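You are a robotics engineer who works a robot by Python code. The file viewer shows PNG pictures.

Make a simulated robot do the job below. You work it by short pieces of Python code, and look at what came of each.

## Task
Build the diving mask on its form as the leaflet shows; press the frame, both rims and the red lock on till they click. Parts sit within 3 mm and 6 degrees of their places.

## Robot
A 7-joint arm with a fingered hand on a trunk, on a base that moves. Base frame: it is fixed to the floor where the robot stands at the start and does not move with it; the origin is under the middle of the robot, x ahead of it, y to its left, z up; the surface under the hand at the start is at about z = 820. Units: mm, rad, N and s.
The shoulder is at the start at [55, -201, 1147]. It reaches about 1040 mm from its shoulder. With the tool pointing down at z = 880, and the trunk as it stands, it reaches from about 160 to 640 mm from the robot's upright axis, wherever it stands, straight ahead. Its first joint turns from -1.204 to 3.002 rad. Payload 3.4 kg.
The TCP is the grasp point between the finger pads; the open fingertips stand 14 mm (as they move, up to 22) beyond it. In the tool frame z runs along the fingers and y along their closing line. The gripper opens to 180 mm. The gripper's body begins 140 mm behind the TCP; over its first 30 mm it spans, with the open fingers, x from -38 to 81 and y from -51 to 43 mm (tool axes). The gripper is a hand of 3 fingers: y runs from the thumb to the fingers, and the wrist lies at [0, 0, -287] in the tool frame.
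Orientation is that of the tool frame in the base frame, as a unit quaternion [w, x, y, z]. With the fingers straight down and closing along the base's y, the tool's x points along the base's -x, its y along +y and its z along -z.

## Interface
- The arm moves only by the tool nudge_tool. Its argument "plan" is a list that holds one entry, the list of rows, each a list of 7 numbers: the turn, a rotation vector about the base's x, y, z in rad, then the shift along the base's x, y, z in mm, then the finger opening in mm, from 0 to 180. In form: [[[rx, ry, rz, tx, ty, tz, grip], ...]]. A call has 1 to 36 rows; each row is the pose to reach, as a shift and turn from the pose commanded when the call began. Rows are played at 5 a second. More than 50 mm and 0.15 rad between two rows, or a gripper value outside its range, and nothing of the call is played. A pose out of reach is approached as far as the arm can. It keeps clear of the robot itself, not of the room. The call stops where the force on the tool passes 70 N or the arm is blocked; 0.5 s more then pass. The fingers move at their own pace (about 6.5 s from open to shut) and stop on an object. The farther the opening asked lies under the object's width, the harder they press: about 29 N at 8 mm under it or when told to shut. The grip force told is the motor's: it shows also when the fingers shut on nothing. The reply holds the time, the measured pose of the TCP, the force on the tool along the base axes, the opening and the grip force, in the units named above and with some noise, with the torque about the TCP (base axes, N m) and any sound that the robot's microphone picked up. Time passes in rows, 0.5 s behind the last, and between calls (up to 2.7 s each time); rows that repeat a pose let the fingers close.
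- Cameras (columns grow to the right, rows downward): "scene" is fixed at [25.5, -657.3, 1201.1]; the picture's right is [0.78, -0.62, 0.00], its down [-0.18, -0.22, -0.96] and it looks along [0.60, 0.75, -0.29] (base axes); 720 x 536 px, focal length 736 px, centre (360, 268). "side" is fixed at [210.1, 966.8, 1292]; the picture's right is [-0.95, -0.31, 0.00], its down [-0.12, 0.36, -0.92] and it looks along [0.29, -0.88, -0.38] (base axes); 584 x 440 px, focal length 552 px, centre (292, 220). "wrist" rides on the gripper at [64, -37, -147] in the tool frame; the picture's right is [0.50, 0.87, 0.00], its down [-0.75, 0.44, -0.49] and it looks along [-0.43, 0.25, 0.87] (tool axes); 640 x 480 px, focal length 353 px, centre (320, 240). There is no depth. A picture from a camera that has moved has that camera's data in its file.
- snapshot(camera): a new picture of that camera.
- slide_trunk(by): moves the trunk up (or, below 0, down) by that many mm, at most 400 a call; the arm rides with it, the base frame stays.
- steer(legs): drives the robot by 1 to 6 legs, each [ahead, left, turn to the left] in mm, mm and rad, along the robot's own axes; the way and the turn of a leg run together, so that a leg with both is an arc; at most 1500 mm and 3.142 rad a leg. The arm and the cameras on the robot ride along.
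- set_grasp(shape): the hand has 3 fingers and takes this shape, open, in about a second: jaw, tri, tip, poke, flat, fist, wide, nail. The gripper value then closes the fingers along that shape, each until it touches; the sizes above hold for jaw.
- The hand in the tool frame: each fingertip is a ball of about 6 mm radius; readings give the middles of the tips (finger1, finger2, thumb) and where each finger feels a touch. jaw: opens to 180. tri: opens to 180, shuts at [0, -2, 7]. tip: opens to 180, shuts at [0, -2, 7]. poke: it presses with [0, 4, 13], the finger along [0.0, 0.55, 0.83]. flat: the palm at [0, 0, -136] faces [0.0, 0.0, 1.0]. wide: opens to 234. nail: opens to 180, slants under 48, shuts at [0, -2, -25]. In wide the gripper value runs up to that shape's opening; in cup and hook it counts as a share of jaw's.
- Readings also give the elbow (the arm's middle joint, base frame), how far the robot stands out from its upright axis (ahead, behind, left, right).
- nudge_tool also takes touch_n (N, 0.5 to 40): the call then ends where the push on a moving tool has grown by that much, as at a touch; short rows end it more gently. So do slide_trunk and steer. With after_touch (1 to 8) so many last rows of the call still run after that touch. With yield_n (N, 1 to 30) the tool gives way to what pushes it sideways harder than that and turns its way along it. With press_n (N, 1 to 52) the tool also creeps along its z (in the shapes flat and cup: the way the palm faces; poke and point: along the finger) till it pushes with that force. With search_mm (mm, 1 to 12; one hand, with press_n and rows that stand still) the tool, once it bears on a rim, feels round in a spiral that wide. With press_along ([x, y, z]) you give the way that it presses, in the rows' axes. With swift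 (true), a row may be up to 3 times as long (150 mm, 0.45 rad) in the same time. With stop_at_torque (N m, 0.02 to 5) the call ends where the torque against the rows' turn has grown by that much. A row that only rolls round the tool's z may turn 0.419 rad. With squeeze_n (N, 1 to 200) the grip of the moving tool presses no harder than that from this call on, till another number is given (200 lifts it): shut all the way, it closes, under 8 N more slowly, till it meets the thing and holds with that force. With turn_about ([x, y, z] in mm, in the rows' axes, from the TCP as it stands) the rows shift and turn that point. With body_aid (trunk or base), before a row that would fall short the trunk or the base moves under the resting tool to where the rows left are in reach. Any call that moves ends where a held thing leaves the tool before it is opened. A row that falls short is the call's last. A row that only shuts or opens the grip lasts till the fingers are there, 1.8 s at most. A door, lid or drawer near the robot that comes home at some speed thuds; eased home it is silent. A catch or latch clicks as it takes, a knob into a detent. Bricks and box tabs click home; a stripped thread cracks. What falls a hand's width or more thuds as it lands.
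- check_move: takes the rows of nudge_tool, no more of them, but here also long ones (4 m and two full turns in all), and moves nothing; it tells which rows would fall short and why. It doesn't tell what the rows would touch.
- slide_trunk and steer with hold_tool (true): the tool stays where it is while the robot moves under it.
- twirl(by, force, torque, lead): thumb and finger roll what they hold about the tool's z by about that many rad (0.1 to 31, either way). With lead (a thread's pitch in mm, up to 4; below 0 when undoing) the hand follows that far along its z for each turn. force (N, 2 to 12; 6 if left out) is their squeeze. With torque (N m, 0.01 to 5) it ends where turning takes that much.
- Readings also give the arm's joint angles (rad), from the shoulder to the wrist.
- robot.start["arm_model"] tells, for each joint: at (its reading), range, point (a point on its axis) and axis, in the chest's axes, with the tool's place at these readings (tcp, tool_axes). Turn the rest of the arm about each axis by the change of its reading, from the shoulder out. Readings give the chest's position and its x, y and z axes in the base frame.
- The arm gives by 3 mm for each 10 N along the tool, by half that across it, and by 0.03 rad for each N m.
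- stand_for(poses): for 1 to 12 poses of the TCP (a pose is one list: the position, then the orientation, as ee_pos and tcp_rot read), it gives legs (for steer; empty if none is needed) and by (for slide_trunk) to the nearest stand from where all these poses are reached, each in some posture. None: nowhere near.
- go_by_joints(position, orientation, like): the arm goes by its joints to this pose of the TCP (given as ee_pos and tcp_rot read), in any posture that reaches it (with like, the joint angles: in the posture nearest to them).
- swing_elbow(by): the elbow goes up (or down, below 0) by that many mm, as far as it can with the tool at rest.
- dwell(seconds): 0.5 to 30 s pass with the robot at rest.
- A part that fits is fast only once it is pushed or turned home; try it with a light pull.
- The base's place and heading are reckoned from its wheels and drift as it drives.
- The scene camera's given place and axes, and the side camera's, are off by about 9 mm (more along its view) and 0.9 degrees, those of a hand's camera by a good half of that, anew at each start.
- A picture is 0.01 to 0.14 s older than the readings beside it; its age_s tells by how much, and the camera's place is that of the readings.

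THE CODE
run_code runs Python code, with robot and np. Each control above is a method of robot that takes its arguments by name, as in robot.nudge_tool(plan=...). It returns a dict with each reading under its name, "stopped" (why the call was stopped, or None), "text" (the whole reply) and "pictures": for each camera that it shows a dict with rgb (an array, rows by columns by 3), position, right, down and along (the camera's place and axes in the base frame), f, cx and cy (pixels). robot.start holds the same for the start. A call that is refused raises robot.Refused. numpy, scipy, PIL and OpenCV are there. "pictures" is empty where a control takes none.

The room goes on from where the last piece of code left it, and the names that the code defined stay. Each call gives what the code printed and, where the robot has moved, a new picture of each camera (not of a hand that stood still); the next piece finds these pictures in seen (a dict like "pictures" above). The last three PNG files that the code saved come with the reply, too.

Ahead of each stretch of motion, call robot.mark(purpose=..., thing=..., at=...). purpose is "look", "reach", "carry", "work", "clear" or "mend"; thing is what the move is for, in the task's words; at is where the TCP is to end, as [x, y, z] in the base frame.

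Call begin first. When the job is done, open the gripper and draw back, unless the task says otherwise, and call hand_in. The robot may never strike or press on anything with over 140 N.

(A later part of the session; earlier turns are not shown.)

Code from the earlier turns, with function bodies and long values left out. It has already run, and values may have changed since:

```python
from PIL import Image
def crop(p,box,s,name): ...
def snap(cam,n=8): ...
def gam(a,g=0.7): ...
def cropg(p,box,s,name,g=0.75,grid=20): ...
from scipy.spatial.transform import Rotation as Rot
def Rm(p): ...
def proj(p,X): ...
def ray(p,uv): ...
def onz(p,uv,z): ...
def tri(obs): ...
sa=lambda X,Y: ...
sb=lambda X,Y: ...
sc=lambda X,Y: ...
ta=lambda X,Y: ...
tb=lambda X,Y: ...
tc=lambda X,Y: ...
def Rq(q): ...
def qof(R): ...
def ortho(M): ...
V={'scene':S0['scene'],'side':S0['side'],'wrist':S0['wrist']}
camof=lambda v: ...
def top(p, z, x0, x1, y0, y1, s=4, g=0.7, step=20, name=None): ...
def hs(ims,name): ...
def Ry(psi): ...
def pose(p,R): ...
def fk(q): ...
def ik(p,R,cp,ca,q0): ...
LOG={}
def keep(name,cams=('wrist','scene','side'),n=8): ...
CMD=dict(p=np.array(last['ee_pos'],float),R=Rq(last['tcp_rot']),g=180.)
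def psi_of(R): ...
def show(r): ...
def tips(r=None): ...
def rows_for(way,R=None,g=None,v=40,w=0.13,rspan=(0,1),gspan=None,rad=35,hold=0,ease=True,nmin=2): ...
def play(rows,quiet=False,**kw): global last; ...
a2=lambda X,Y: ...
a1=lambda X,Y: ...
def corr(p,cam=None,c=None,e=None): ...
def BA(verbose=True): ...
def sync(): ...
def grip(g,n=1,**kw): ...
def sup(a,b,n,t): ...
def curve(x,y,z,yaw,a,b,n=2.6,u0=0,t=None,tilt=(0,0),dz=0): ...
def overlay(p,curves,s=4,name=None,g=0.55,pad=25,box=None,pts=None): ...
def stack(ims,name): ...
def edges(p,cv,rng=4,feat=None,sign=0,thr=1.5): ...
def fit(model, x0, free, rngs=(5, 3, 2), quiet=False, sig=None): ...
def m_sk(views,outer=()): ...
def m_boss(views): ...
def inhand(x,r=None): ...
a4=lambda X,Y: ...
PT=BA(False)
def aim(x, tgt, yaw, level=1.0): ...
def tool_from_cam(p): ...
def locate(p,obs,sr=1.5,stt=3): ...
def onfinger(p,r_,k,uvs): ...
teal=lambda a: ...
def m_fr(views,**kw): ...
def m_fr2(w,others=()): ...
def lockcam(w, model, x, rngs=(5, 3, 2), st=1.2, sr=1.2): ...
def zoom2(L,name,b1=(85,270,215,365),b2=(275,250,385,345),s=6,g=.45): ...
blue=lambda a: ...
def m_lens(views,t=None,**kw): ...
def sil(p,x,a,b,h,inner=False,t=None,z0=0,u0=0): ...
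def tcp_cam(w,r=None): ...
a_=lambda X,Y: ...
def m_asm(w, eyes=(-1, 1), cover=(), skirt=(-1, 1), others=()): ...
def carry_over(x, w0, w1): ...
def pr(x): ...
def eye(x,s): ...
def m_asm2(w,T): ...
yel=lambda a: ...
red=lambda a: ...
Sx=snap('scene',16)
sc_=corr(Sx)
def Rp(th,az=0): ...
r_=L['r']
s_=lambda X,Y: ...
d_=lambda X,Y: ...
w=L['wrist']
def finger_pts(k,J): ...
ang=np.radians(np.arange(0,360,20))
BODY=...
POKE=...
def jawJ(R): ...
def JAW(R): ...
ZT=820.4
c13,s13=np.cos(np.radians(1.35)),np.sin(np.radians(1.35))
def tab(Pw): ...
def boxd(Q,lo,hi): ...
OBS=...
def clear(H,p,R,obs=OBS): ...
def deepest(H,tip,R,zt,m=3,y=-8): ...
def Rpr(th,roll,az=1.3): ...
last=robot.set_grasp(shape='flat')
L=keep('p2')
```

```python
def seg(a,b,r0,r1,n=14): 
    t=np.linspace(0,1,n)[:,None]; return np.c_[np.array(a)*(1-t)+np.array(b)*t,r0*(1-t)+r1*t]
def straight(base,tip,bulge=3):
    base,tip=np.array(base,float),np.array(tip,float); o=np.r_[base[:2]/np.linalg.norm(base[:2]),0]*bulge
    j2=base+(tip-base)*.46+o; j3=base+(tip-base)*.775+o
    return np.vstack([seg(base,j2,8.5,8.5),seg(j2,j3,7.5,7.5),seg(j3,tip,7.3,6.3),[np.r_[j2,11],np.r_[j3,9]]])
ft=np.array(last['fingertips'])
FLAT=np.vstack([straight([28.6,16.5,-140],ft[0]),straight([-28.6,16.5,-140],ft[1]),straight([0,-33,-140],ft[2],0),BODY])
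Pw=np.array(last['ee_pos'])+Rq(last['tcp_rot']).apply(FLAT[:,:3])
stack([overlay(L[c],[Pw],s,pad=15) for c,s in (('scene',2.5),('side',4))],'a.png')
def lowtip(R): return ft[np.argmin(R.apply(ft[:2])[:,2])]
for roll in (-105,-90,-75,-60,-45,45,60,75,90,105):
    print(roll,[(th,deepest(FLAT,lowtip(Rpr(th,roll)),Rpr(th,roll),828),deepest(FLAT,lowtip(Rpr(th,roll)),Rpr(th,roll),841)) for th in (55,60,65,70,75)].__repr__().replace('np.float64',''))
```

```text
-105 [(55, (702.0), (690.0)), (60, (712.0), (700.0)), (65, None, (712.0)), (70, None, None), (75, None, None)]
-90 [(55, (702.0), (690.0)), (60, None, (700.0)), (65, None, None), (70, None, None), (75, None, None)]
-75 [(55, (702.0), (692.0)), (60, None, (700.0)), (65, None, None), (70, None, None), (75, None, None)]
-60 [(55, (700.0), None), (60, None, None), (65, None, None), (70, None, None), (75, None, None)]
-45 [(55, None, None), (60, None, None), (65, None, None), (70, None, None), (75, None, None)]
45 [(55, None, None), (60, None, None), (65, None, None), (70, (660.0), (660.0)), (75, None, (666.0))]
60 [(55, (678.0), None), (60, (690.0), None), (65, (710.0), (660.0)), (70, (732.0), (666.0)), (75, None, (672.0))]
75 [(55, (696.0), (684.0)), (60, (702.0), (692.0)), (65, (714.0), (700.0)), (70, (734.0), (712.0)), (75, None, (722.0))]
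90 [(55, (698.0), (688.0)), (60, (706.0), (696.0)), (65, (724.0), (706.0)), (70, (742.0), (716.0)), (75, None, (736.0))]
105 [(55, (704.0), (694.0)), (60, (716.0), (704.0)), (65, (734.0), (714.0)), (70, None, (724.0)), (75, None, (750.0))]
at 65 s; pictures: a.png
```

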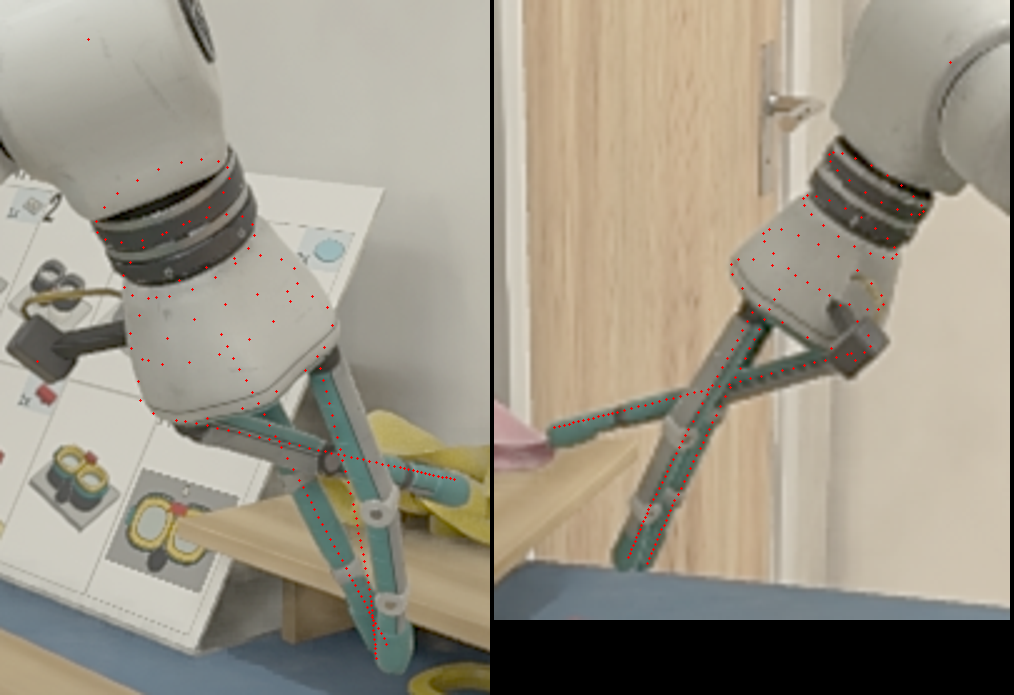

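```python
def chain(angs,Ls=(74.5,52,37)):
    J=[np.array([33.,-140])]
    for a,l in zip(np.radians(angs),Ls): J.append(J[-1]+l*np.array([np.sin(a),np.cos(a)]))
    return J
WJ=chain([49,28.5,17]); print(np.array(WJ))
WIDE=np.vstack([finger_pts(k,WJ) for k in (2,0,1)]+[BODY]); WT=np.array([0,-WJ[-1][0],WJ[-1][1]])
for th in (70,75,80,84,88,92): print(th,deepest(WIDE,WT,Rp(th,1.3),829,m=5),deepest(WIDE,WT,Rp(th,1.3),843,m=5))
print('pink top',tri([(sc_,ta(938,165)),(corr(V['side']),tb(545,80))]),tri([(sc_,ta(1330,205)),(corr(V['side']),tb(560,18))]))
w=LOG['p1']['wrist']; w['e']=np.zeros(6)
def m_rim(views,T={}):
    def f(x):
        L=[]
        for i,p in enumerate(views):
            t=T.get(i)
            L+=[(p,sil(p,x,x['A'],x['B'],x['h'],z0=-x['z0'],t=t),dict(feat=yel,sign=-1,thr=3)),(p,sil(p,x,x['a'],x['b'],x['H']-1.5,z0=-1.5,inner=True,t=t),dict(feat=yel,sign=1,thr=3))]
        return L
    return f
hs([top(p,829,690,800,-165,45,3.3,g=.6,step=10) for p in (w,Sx)],'a.png')
```

```text
[[  33.   -140.  ]
 [  89.23  -91.12]
 [ 114.04  -45.43]
 [ 124.86  -10.04]]
70 704.0 696.0
75 714.0 704.0
80 724.0 712.0
84 732.0 720.0
88 742.0 730.0
92 752.0 738.0
pink top [ 764.94 -201.9   971.76] [ 808.47 -309.08  973.26]
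at 65 s; pictures: a.png
```

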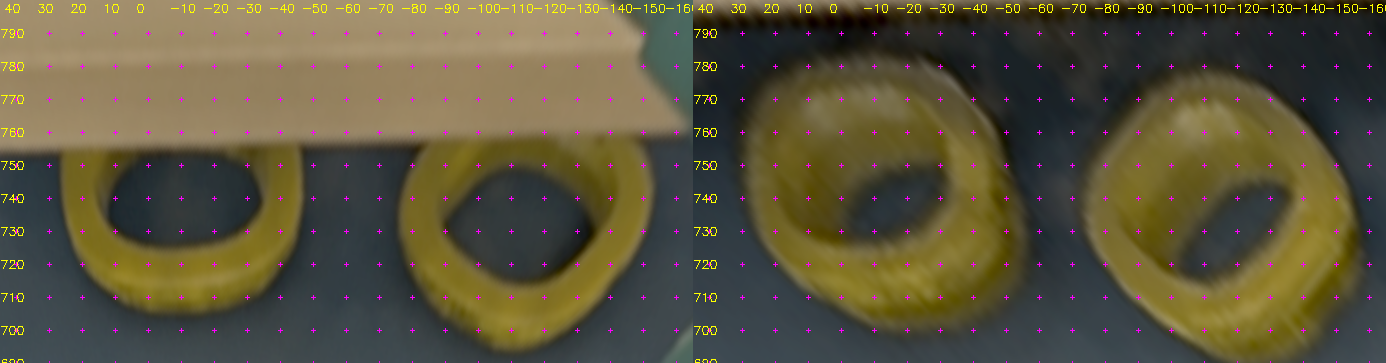

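```python
last=robot.set_grasp(shape='wide'); print(last['fingertips'],last['finger_gap']); CMD['g']=float(min(234,round(last['finger_gap'])))
WT=np.array(last['fingertips'][2])
def tiprows(way,R=None,**kw):
    # rows that take the thumb's tip along the way
    p0,Rc=CMD['p'].copy(),CMD['R']; t0=p0+Rc.apply(WT); CMD['p']=t0
    try: rows=np.array(rows_for(way,R,**kw))
    finally: CMD['p']=p0
    for r_ in rows: r_[3:6]=t0+r_[3:6]-(Rot.from_rotvec(r_[:3])*Rc).apply(WT)-p0
    return rows.tolist()
def minclear(rows,H):
    A=np.vstack([np.zeros(7),rows]); cs=[]
    for a,b in zip(A[:-1],A[1:]):
        for t in (.33,.66,1): r_=a*(1-t)+b*t; cs.append(clear(H,CMD['p']+r_[3:6],Rot.from_rotvec(r_[:3])*CMD['R']))
    return {k:round(min(c[k] for c in cs),1) for k in cs[0]}, 'max step %.0f'%np.linalg.norm(np.diff(A[:,3:6],axis=0),axis=1).max(), len(rows)
CMD['g']=234.
rows=tiprows([[610,-112,862],[688,-113,847]],Rp(84,1.3),v=24,w=0.11,rspan=(0,0.85),hold=1)
print(minclear(rows,WIDE))
try: print(robot.check_move(plan=[rows])['text'])
except robot.Refused as e: print('refused',e)
```

```text
[[106.3, 60.9, -8.7], [-105.5, 61.4, -9.0], [0.3, -116.8, -3.6]] 220.3
({'shelf': 34.9, 'board': 17.2, 'rail': 16.5, 'cloth': 44.1, 'table': 13.0}, 'max step 17', 13)
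every row is in reach
fingertips at the last pose, as now bent (base frame): [[699.0, -7.0, 1024.0], [703.0, -220.0, 1026.0], [687.0, -113.0, 846.0]]
at 66 s; pictures: scene, wrist, side
```

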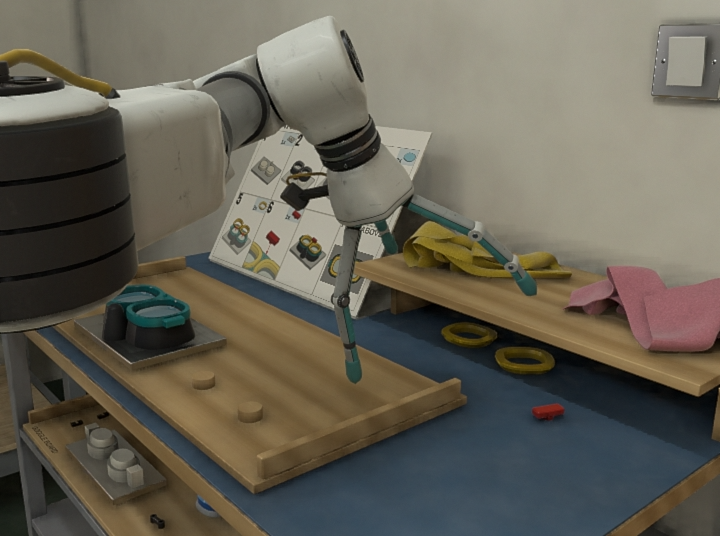

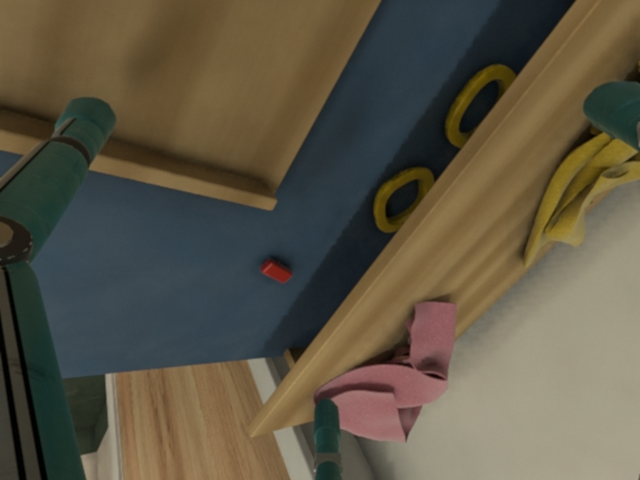

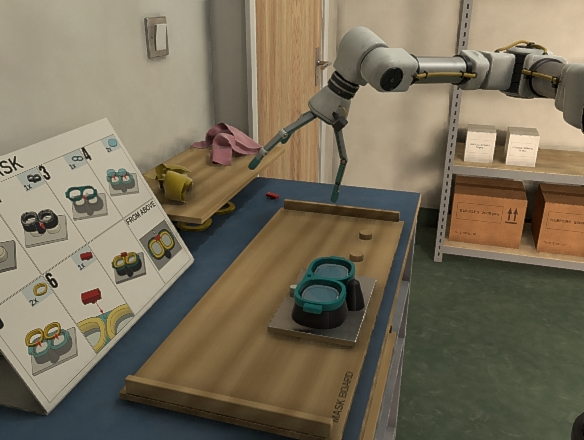

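```python
WT=np.array([0,-122.5,-9])
rows=tiprows([[610,-112,862],[688,-113,847]],Rp(84,1.3),v=24,w=0.11,rspan=(0,0.85),hold=1)
print(minclear(rows,WIDE))
play(rows); L=keep('d1'); print(tips())
Pw=np.array(last['ee_pos'])+Rq(last['tcp_rot']).apply(WIDE[:44,:3])
stack([overlay(L[c],[Pw],s,pad=45) for c,s in (('scene',4),('side',4))],'a.png')
```

```text
({'shelf': 27.3, 'board': 22.1, 'rail': 18.6, 'cloth': 48.8, 'table': 18.1}, 'max step 18', 13)
clock: 69.8
ee_pos: [709.5, -112.6, 966.4]
tcp_rot: [0.466, 0.519, 0.532, 0.48]
wrist_force: [-0.2, 0.2, -0.3]
wrist_torque: [0.02, 0.03, 0.01]
finger_gap: 233.4
gripper_force: 0.0
fingertips: [[107.4, 61.2, -10.1], [-107.0, 61.7, -10.1], [-0.5, -125.0, -8.5]]
joint angles: [1.127, 1.274, -1.433, 1.782, -0.646, -0.562, 2.082]
elbow: [118.5, -289.1, 1075.6]
joints allow a turn about the tool's z of: [4.014, -5.585]
chest position: [-23.0, 262.0, 1148.5]
psi -88.46 z axis [ 994.   27. -105.] cmd [ 709.75 -112.51  967.89] stopped: None
[[ 702.99   -5.49 1028.58]
 [ 708.81 -219.81 1028.56]
 [ 687.96 -113.38  842.98]]
at 70 s; pictures: scene, wrist, side, a.png
```

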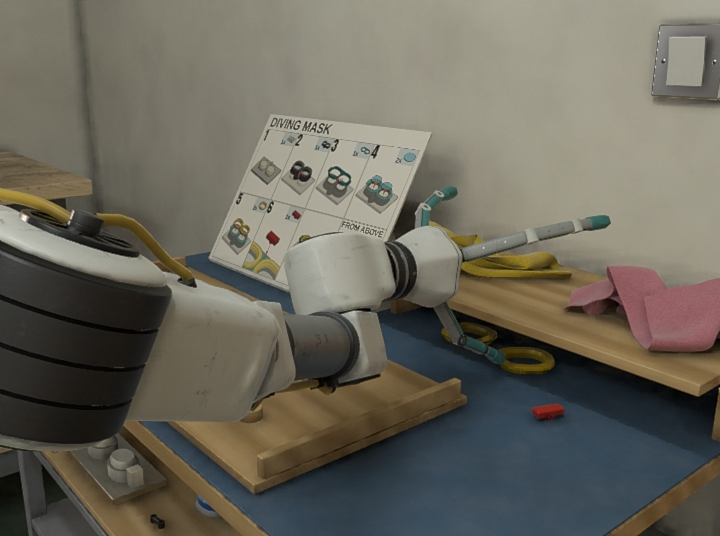

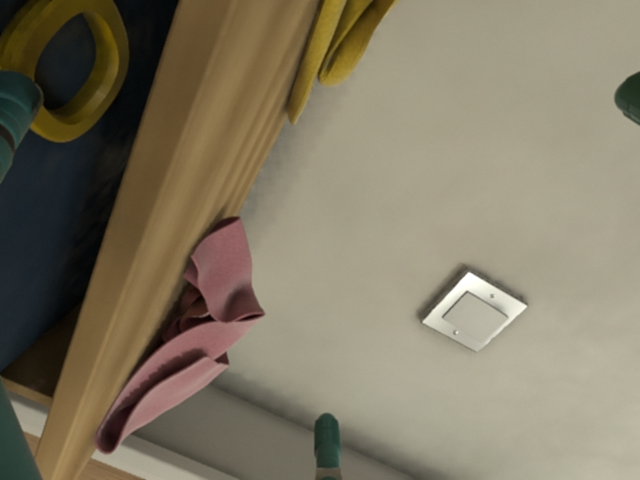

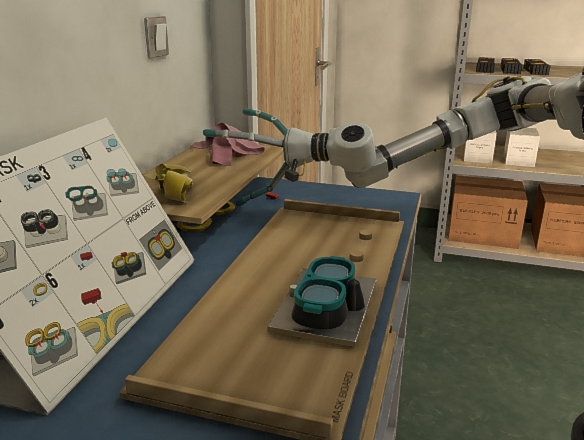

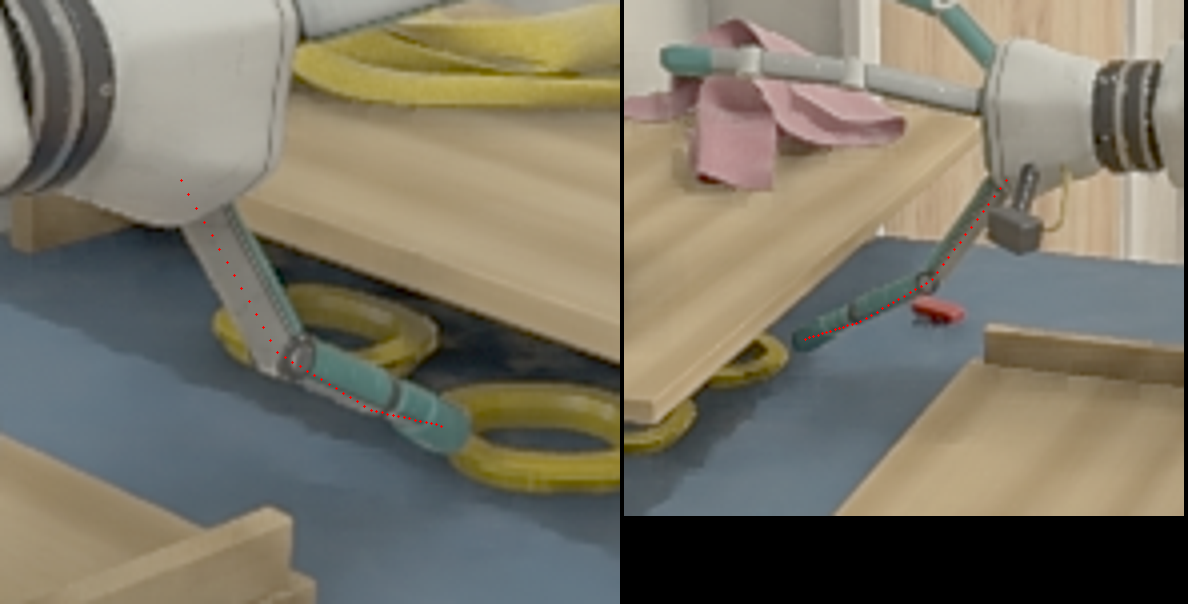

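```python
w=L['wrist']; cropg(w,(0,0,200,180),5,'a.png',g=.5)
Mr=m_rim([Sx,LOG['p2']['wrist'],w])
for y0 in (-40,50):
    RB=fit(Mr,dict(x=739,y=-112,z=832,yaw=y0,A=37.5,B=35.5,a=25,b=23,h=3,z0=3,H=11.5),['x','y','yaw'],rngs=(6,4))
    RB=fit(Mr,RB,['x','y','yaw','z','A','B','a','b','h','z0','H'],rngs=(4,3,2),sig=dict(z=1,h=1,z0=1,H=1))
stack([overlay(p,[c for q,c,k in Mr(RB) if q is p],s,pad=10,g=.5) for p,s in [(Sx,6),(LOG['p2']['wrist'],5),(w,3)]],'b.png')
print(proj(corr(w),tips()[2]), proj(corr(w),[[657,-110,899],[657,-110,909],[659,-200,899],[659,-200,909]]))
WJ=[(33,-140),(87.5,-88),(110,-41.5),(125,-8.5)]
WIDE=np.vstack([finger_pts(k,WJ) for k in (2,0,1)]+[BODY]); WT=np.array([-0.5,-125,-8.5])
```

```text
{'x': 737.57, 'y': -113.55, 'z': 832.0, 'yaw': -42.22, 'A': 37.5, 'B': 35.5, 'a': 25.0, 'b': 23.0, 'h': 3.0, 'z0': 3.0, 'H': 11.5} n 447 med 1.24
{'x': 737.12, 'y': -113.77, 'z': 833.42, 'yaw': -41.83, 'A': 36.67, 'B': 34.28, 'a': 26.32, 'b': 22.19, 'h': 6.55, 'z0': 1.99, 'H': 14.0} n 398 med 0.4
{'x': 738.03, 'y': -112.3, 'z': 832.0, 'yaw': 49.4, 'A': 37.5, 'B': 35.5, 'a': 25.0, 'b': 23.0, 'h': 3.0, 'z0': 3.0, 'H': 11.5} n 414 med 1.32
{'x': 737.11, 'y': -113.78, 'z': 833.56, 'yaw': 48.2, 'A': 34.33, 'B': 36.71, 'a': 22.39, 'b': 26.5, 'h': 6.48, 'z0': 2.18, 'H': 14.23} n 394 med 0.39
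[17.74 88.13] [[121.85 186.99]
 [154.29 204.22]
 [ 62.15 374.06]
 [ 86.55 384.62]]
at 70 s; pictures: a.png, b.png
```

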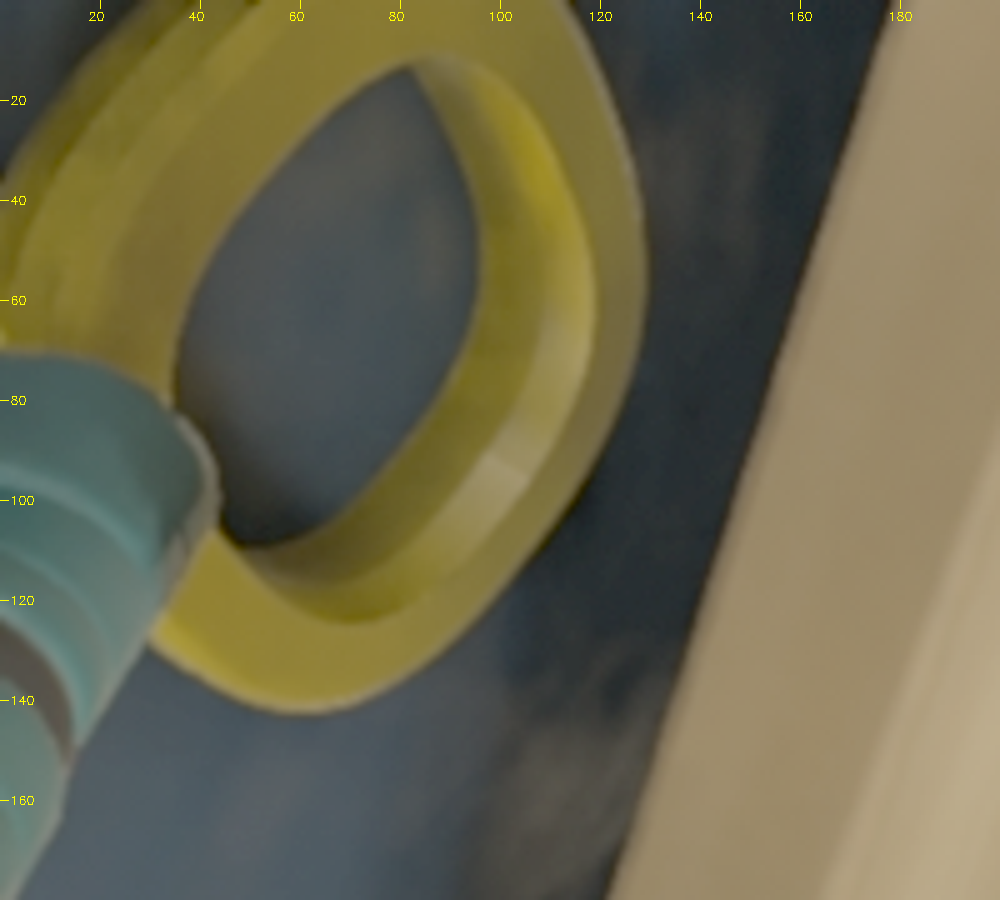

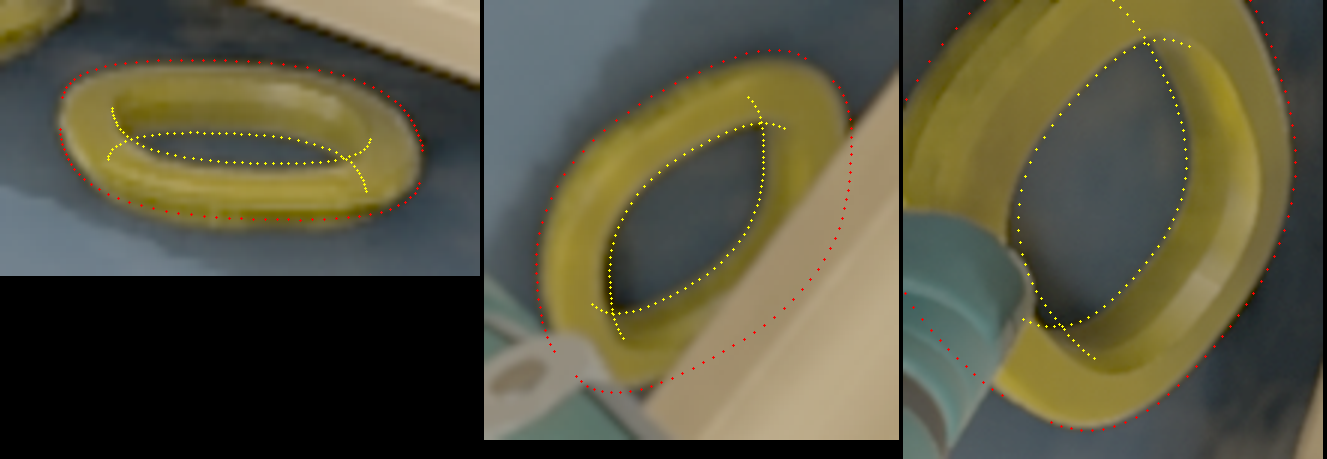

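```python
sync()
rows=tiprows([[708,-114,841.5],[725,-114.5,832.5]],None,v=8,rad=8); print(minclear(rows,WIDE))
play(rows,touch_n=6,quiet=True); print(tips()[2],last['wrist_force'],last['stopped'],last.get('touch')); keep('d2')
if not last['stopped']:
    robot.mark(purpose='work',thing='first yellow rim: slide it out from under the shelf',at=[480,-280,955])
    rows=tiprows([[724,-185,832]],Rp(84,-3),v=12,hold=1); print(minclear(rows,WIDE))
    play(rows); print(tips()[2]); L=keep('d3')
    stack([np.array(Image.fromarray(gam(LOG[k][c]['rgb'],.55)).crop(b).resize(((b[2]-b[0])*s,(b[3]-b[1])*s),Image.BICUBIC)) for k,c,b,s in (('d2','wrist',(0,0,200,200),2),('d3','wrist',(0,0,200,200),2),('d3','scene',(480,300,660,440),3))],'a.png')
```

```text
({'shelf': 9.6, 'board': 47.6, 'rail': 37.1, 'cloth': 30.7, 'table': 5.8}, 'max step 8', 7)
[ 725.56 -114.58  833.68] [-0.3, -0.1, 0.6] None None
({'shelf': 9.6, 'board': 57.8, 'rail': 55.8, 'cloth': 29.9, 'table': 5.3}, 'max step 12', 9)
clock: 74.1
ee_pos: [746.6, -185.5, 956.6]
tcp_rot: [0.485, 0.537, 0.514, 0.46]
wrist_force: [0.1, -0.8, 0.7]
wrist_torque: [0.0, 0.02, -0.01]
finger_gap: 233.4
gripper_force: 0.0
fingertips: [[107.4, 61.2, -10.1], [-107.0, 61.7, -10.1], [0.3, -124.2, -8.8]]
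joint angles: [1.107, 1.237, -1.372, 1.564, -0.721, -0.459, 2.182]
elbow: [127.6, -283.3, 1067.0]
joints allow a turn about the tool's z of: [5.411, -5.585]
chest position: [-22.6, 262.0, 1147.4]
psi -92.74 z axis [ 993.  -48. -106.] cmd [ 745.52 -185.63  955.43] stopped: None
[ 724.72 -184.71  834.03]
at 74 s; pictures: scene, wrist, side, a.png
```

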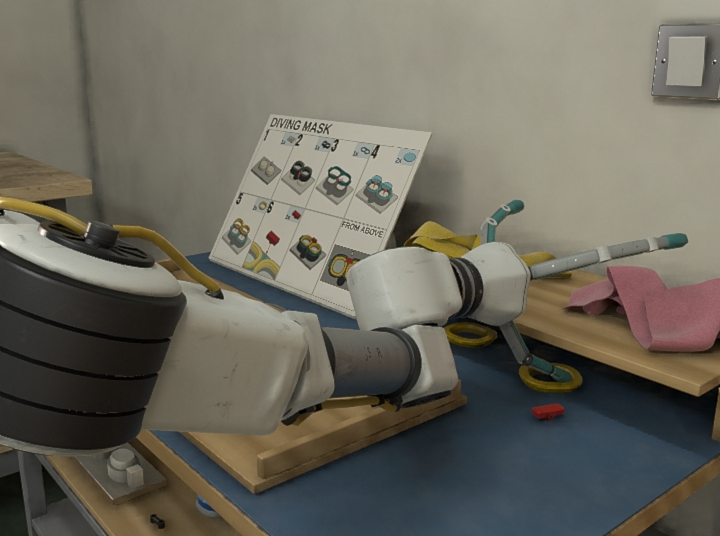

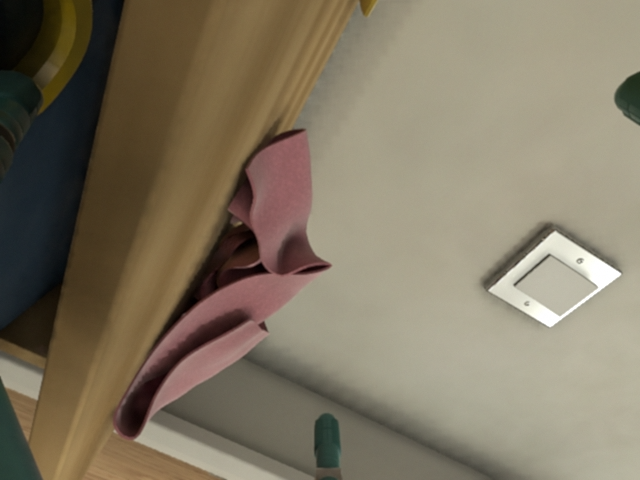

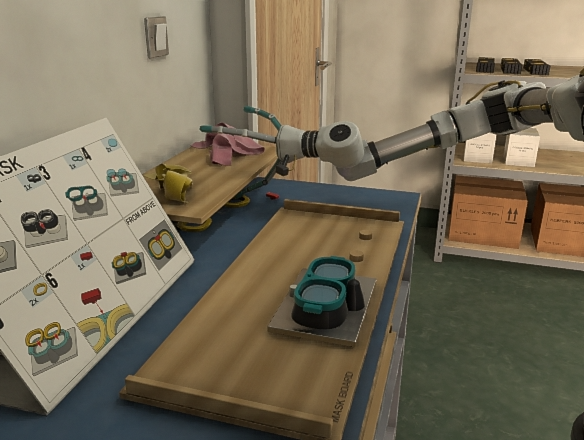

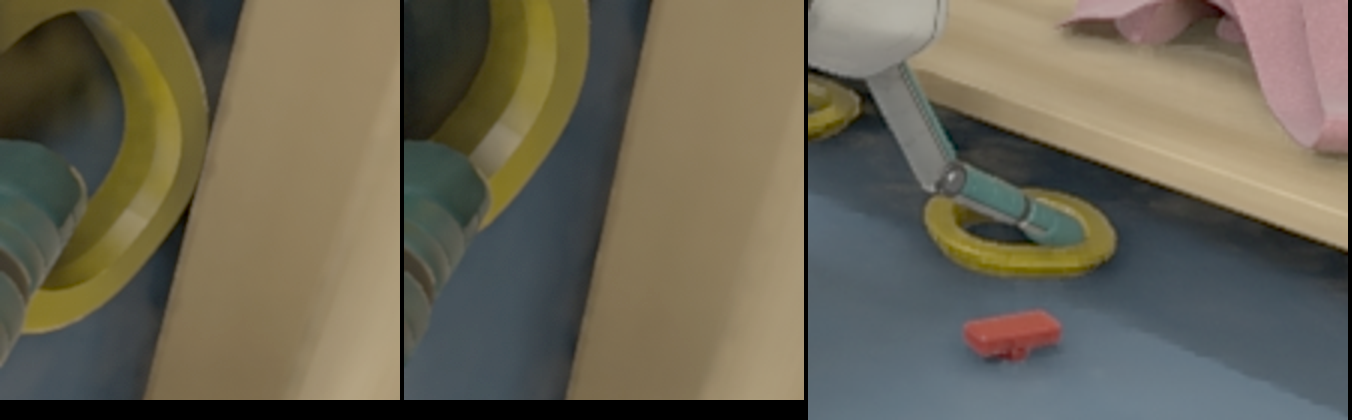

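```python
rows=tiprows([[722,-275,831],[672,-305,831],[610,-303,831]],Rp(74,-10),v=14,rspan=(0.42,1),rad=30,hold=0); print(minclear(rows,WIDE)); print(robot.check_move(plan=[rows])['text'])
if min(minclear(rows,WIDE)[0].values())>3.5:
    play(rows); print(tips()[2]); L=keep('d4')
    stack([np.array(Image.fromarray(gam(LOG[k][c]['rgb'],.55)).crop(b).resize(((b[2]-b[0])*s,(b[3]-b[1])*s),Image.BICUBIC)) for k,c,b,s in (('d4','side',(230,130,340,220),5),('d4','scene',(500,350,680,500),3))],'a.png')
```

```text
({'shelf': 11.9, 'board': 65.6, 'rail': 52.1, 'cloth': 29.6, 'table': 4.3}, 'max step 14', 17)
every row is in reach
fingertips at the last pose, as now bent (base frame): [[679.0, -204.0, 1012.0], [641.0, -416.0, 1013.0], [611.0, -303.0, 833.0]]
clock: 78.0
ee_pos: [651.6, -310.6, 953.0]
tcp_rot: [0.464, 0.609, 0.514, 0.386]
wrist_force: [0.9, 1.6, 2.0]
wrist_torque: [0.03, 0.03, -0.04]
finger_gap: 233.4
gripper_force: 0.0
fingertips: [[107.4, 61.2, -10.1], [-107.0, 61.7, -10.1], [0.3, -124.2, -8.8]]
touch: [-, -, [-3.7, -129.2, -13.4]]
joint angles: [1.079, 1.536, -1.395, 1.719, -0.426, -0.387, 2.026]
elbow: [36.9, -313.7, 1125.3]
joints allow a turn about the tool's z of: [0.873, -5.061]
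chest position: [-23.4, 261.7, 1150.0]
psi -99.97 z axis [ 948. -168. -271.] cmd [ 652.06 -309.91  948.81] stopped: None
[ 610.02 -303.8   835.83]
at 78 s; pictures: scene, wrist, side, a.png
```

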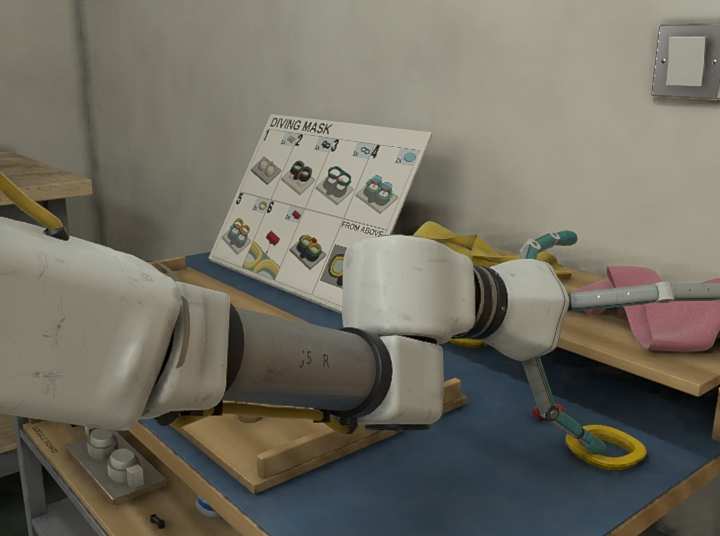

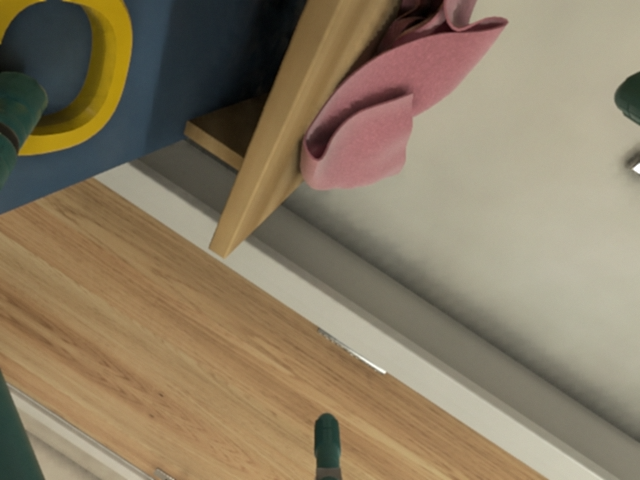

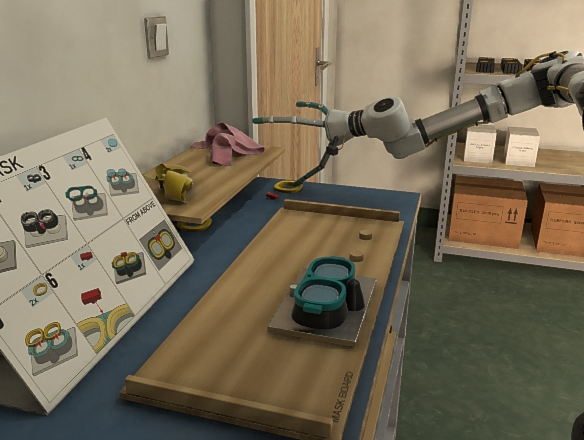

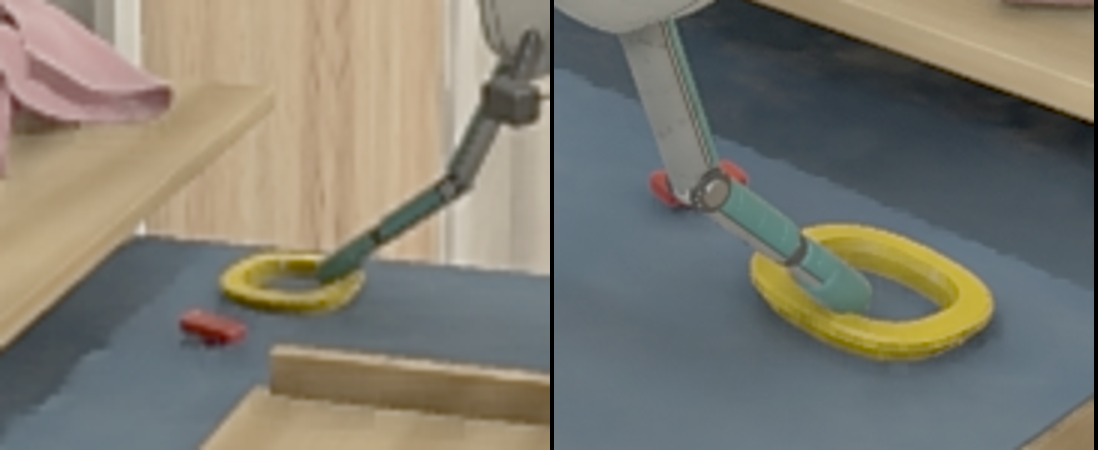

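```python
rows=tiprows([[450,-278,831]],Rp(64,-12),v=18); print(minclear(rows,WIDE)); print(robot.check_move(plan=[rows])['text'])
play(rows,quiet=True); print(tips()[2],last['wrist_force'],last['stopped'],last['joint angles']); keep('d5',n=3)
robot.mark(purpose='reach',thing='second yellow rim (under the shelf)',at=[752,-10,956])
t0=CMD['p']+CMD['R'].apply(WT)
rows=tiprows([t0+[0,0,58],[600,-60,885],[650,-12,855],[694,-10,845]],Rp(84,1.3),v=32,rspan=(0.08,0.75),rad=35,hold=1); print(minclear(rows,WIDE)); print(robot.check_move(plan=[rows])['text'])
mc=minclear(rows,WIDE)[0]
if min(mc.values())>5 and not last['stopped']:
    play(rows); print(tips()[2]); L=keep('d6')
```

```text
({'shelf': 78.8, 'board': 111.0, 'rail': 93.6, 'cloth': 38.1, 'table': 4.3}, 'max step 16', 11)
every row is in reach
fingertips at the last pose, as now bent (base frame): [[552.0, -188.0, 1001.0], [507.0, -398.0, 1002.0], [451.0, -278.0, 833.0]]
[ 447.92 -277.18  832.38] [-0.4, -0.8, 0.9] None [1.056, 1.876, -1.485, 2.147, -0.187, -0.471, 1.861]
({'shelf': 18.1, 'board': 40.6, 'rail': 26.2, 'cloth': 46.6, 'table': 7.5}, 'max step 30', 17)
every row is in reach
fingertips at the last pose, as now bent (base frame): [[710.0, 99.0, 1032.0], [715.0, -116.0, 1033.0], [693.0, -10.0, 846.0]]
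clock: 84.7
ee_pos: [716.4, -7.6, 969.6]
tcp_rot: [0.47, 0.519, 0.53, 0.478]
wrist_force: [0.3, 0.4, 0.9]
wrist_torque: [0.02, 0.01, -0.01]
finger_gap: 233.0
gripper_force: 0.1
fingertips: [[107.4, 61.2, -10.1], [-107.0, 61.7, -10.1], [-1.3, -123.8, -8.4]]
joint angles: [1.079, 1.084, -1.375, 1.899, -0.471, -0.815, 1.796]
elbow: [167.8, -258.6, 1035.1]
joints allow a turn about the tool's z of: [3.665, -5.411]
chest position: [-22.3, 262.7, 1149.0]
psi -88.90 z axis [ 995.   19. -101.] cmd [715.5   -9.01 968.43] stopped: None
[695.58  -9.55 847.28]
at 85 s; pictures: scene, wrist, side
```

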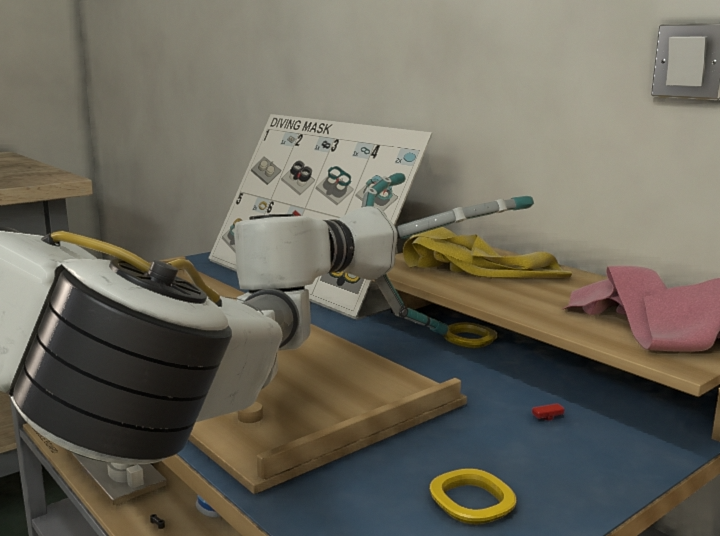

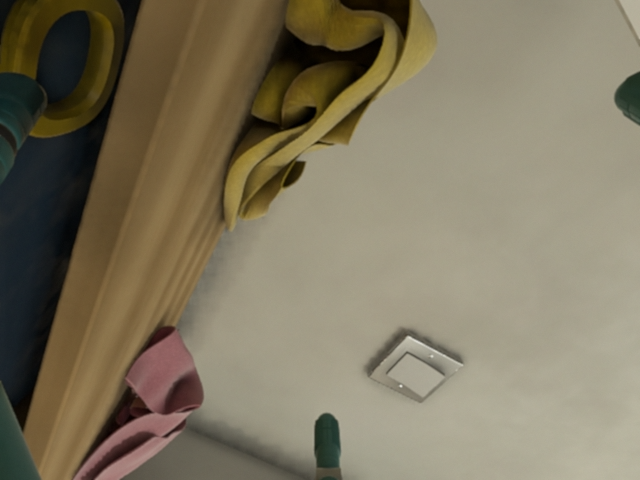

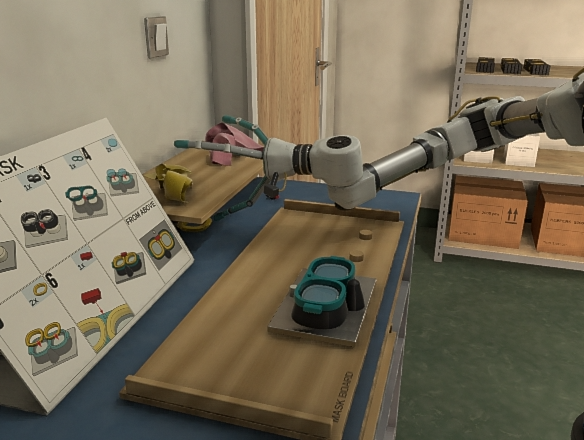

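```python
w=L['wrist']; Mr=m_rim([Sx,LOG['p2']['wrist'],w])
RA=fit(Mr,dict(x=746,y=-10,z=832,yaw=5,A=36.3,B=34.3,a=25,b=23,h=4.5,z0=2,H=12),['x','y','yaw'],rngs=(8,5,3))
sync()
rows=tiprows([[717,-11,840.5],[733,-12,832.5]],Rp(86,1.3),v=8,rad=8); mc=minclear(rows,WIDE); print(mc)
if min(mc[0].values())>3.5:
    play(rows,touch_n=6,quiet=True); print(tips()[2],last['wrist_force'],last['stopped'],last.get('touch')); keep('d7')
    if not last['stopped']:
        robot.mark(purpose='work',thing='second yellow rim: slide it out from under the shelf',at=[610,-305,945])
        rows=tiprows([[726,-50,831.5],[724,-110,831.5]],Rp(84,0),v=12); print(minclear(rows,WIDE))
        play(rows); print(tips()[2]); L=keep('d8')
        stack([np.array(Image.fromarray(gam(LOG[k][c]['rgb'],.55)).crop(b).resize(((b[2]-b[0])*s,(b[3]-b[1])*s),Image.BICUBIC)) for k,c,b,s in (('d7','scene',(400,270,540,380),4),('d8','scene',(440,290,580,400),4))],'a.png')
```

```text
{'x': 744.19, 'y': -10.02, 'z': 832.0, 'yaw': 5.92, 'A': 36.3, 'B': 34.3, 'a': 25.0, 'b': 23.0, 'h': 4.5, 'z0': 2.0, 'H': 12.0} n 358 med 1.13
({'shelf': 5.0, 'board': 53.4, 'rail': 109.5, 'cloth': 29.1, 'table': 5.8}, 'max step 7', 7)
[732.36 -13.81 834.63] [1.1, -0.3, -0.5] None None
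({'shelf': 5.1, 'board': 57.6, 'rail': 59.9, 'cloth': 29.1, 'table': 4.8}, 'max step 11', 11)
clock: 89.6
ee_pos: [745.9, -111.1, 959.4]
tcp_rot: [0.473, 0.526, 0.525, 0.474]
wrist_force: [0.8, 1.8, 5.6]
wrist_torque: [0.17, 0.12, -0.07]
finger_gap: 233.8
gripper_force: 0.0
fingertips: [[107.4, 61.2, -10.1], [-107.0, 61.7, -10.1], [0.4, -124.3, -9.1]]
touch: [-, -, [-4.4, -130.1, -11.7]]
joint angles: [1.044, 1.164, -1.306, 1.672, -0.595, -0.546, 1.984]
elbow: [143.5, -275.2, 1046.9]
joints allow a turn about the tool's z of: [4.014, -5.585]
chest position: [-23.9, 263.4, 1150.6]
psi -90.01 z axis [ 995.    0. -104.] cmd [ 745.52 -109.5   954.93] stopped: None
[ 723.94 -110.45  836.72]
at 90 s; pictures: scene, wrist, side, a.png
```

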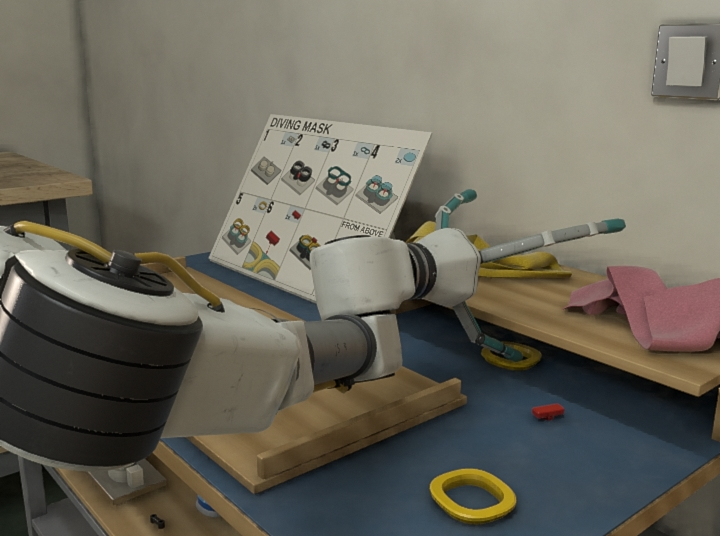

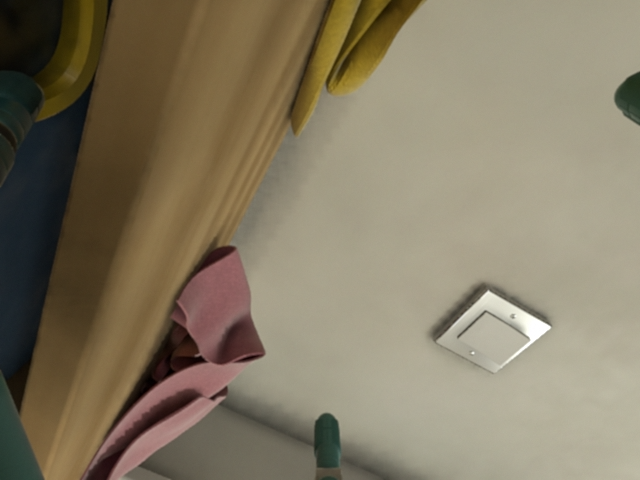

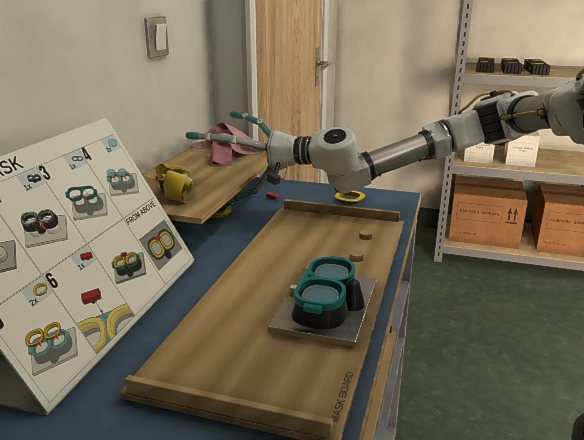

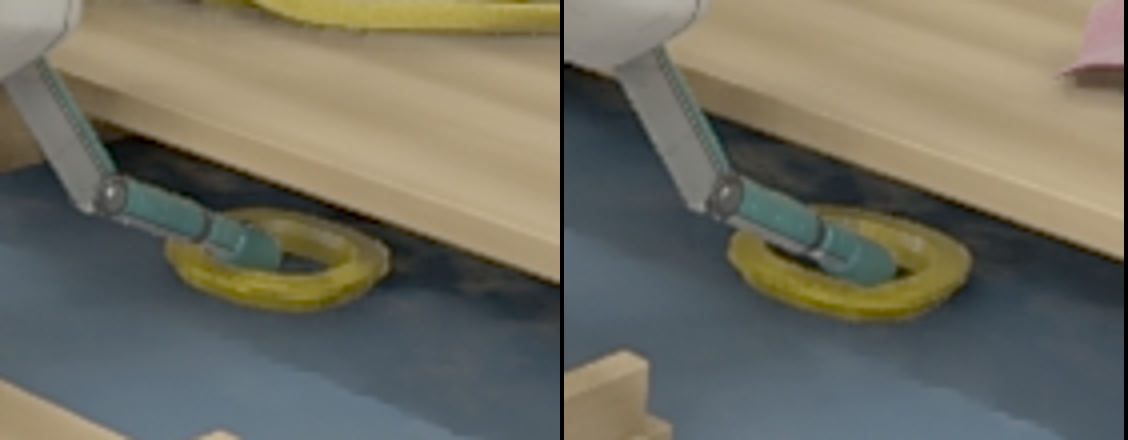

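```python
rows=tiprows([[722,-275,832.5],[672,-305,832.5],[560,-300,832]],Rp(68,-10),v=16,rspan=(0.42,1),rad=30); mc=minclear(rows,WIDE); print(mc); print(robot.check_move(plan=[rows])['text'])
if min(mc[0].values())>3.5:
    play(rows); print(tips()[2]); L=keep('d9')
    cropg(L['scene'],(410,380,660,536),4,'a.png',g=.6)
```

```text
({'shelf': 11.0, 'board': 56.7, 'rail': 52.7, 'cloth': 29.8, 'table': 4.8}, 'max step 16', 23)
every row is in reach
fingertips at the last pose, as now bent (base frame): [[646.0, -206.0, 1006.0], [609.0, -418.0, 1006.0], [559.0, -301.0, 833.0]]
clock: 94.8
ee_pos: [613.7, -311.8, 946.4]
tcp_rot: [0.428, 0.632, 0.536, 0.36]
wrist_force: [1.8, 0.0, 4.0]
wrist_torque: [0.04, 0.11, 0.01]
finger_gap: 233.7
gripper_force: 0.1
fingertips: [[107.4, 61.2, -10.1], [-107.0, 61.7, -10.1], [0.2, -124.8, -9.3]]
touch: [-, -, [-4.4, -130.9, -12.3]]
joint angles: [1.276, 1.634, -1.581, 1.868, -0.094, -0.396, 1.719]
elbow: [2.3, -319.1, 1146.7]
joints allow a turn about the tool's z of: [1.222, -4.887]
chest position: [-23.5, 262.5, 1147.9]
psi -99.54 z axis [ 914. -155. -374.] cmd [ 613.96 -309.01  944.71] stopped: None
[ 559.11 -302.85  834.14]
at 95 s; pictures: scene, wrist, side, a.png
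```

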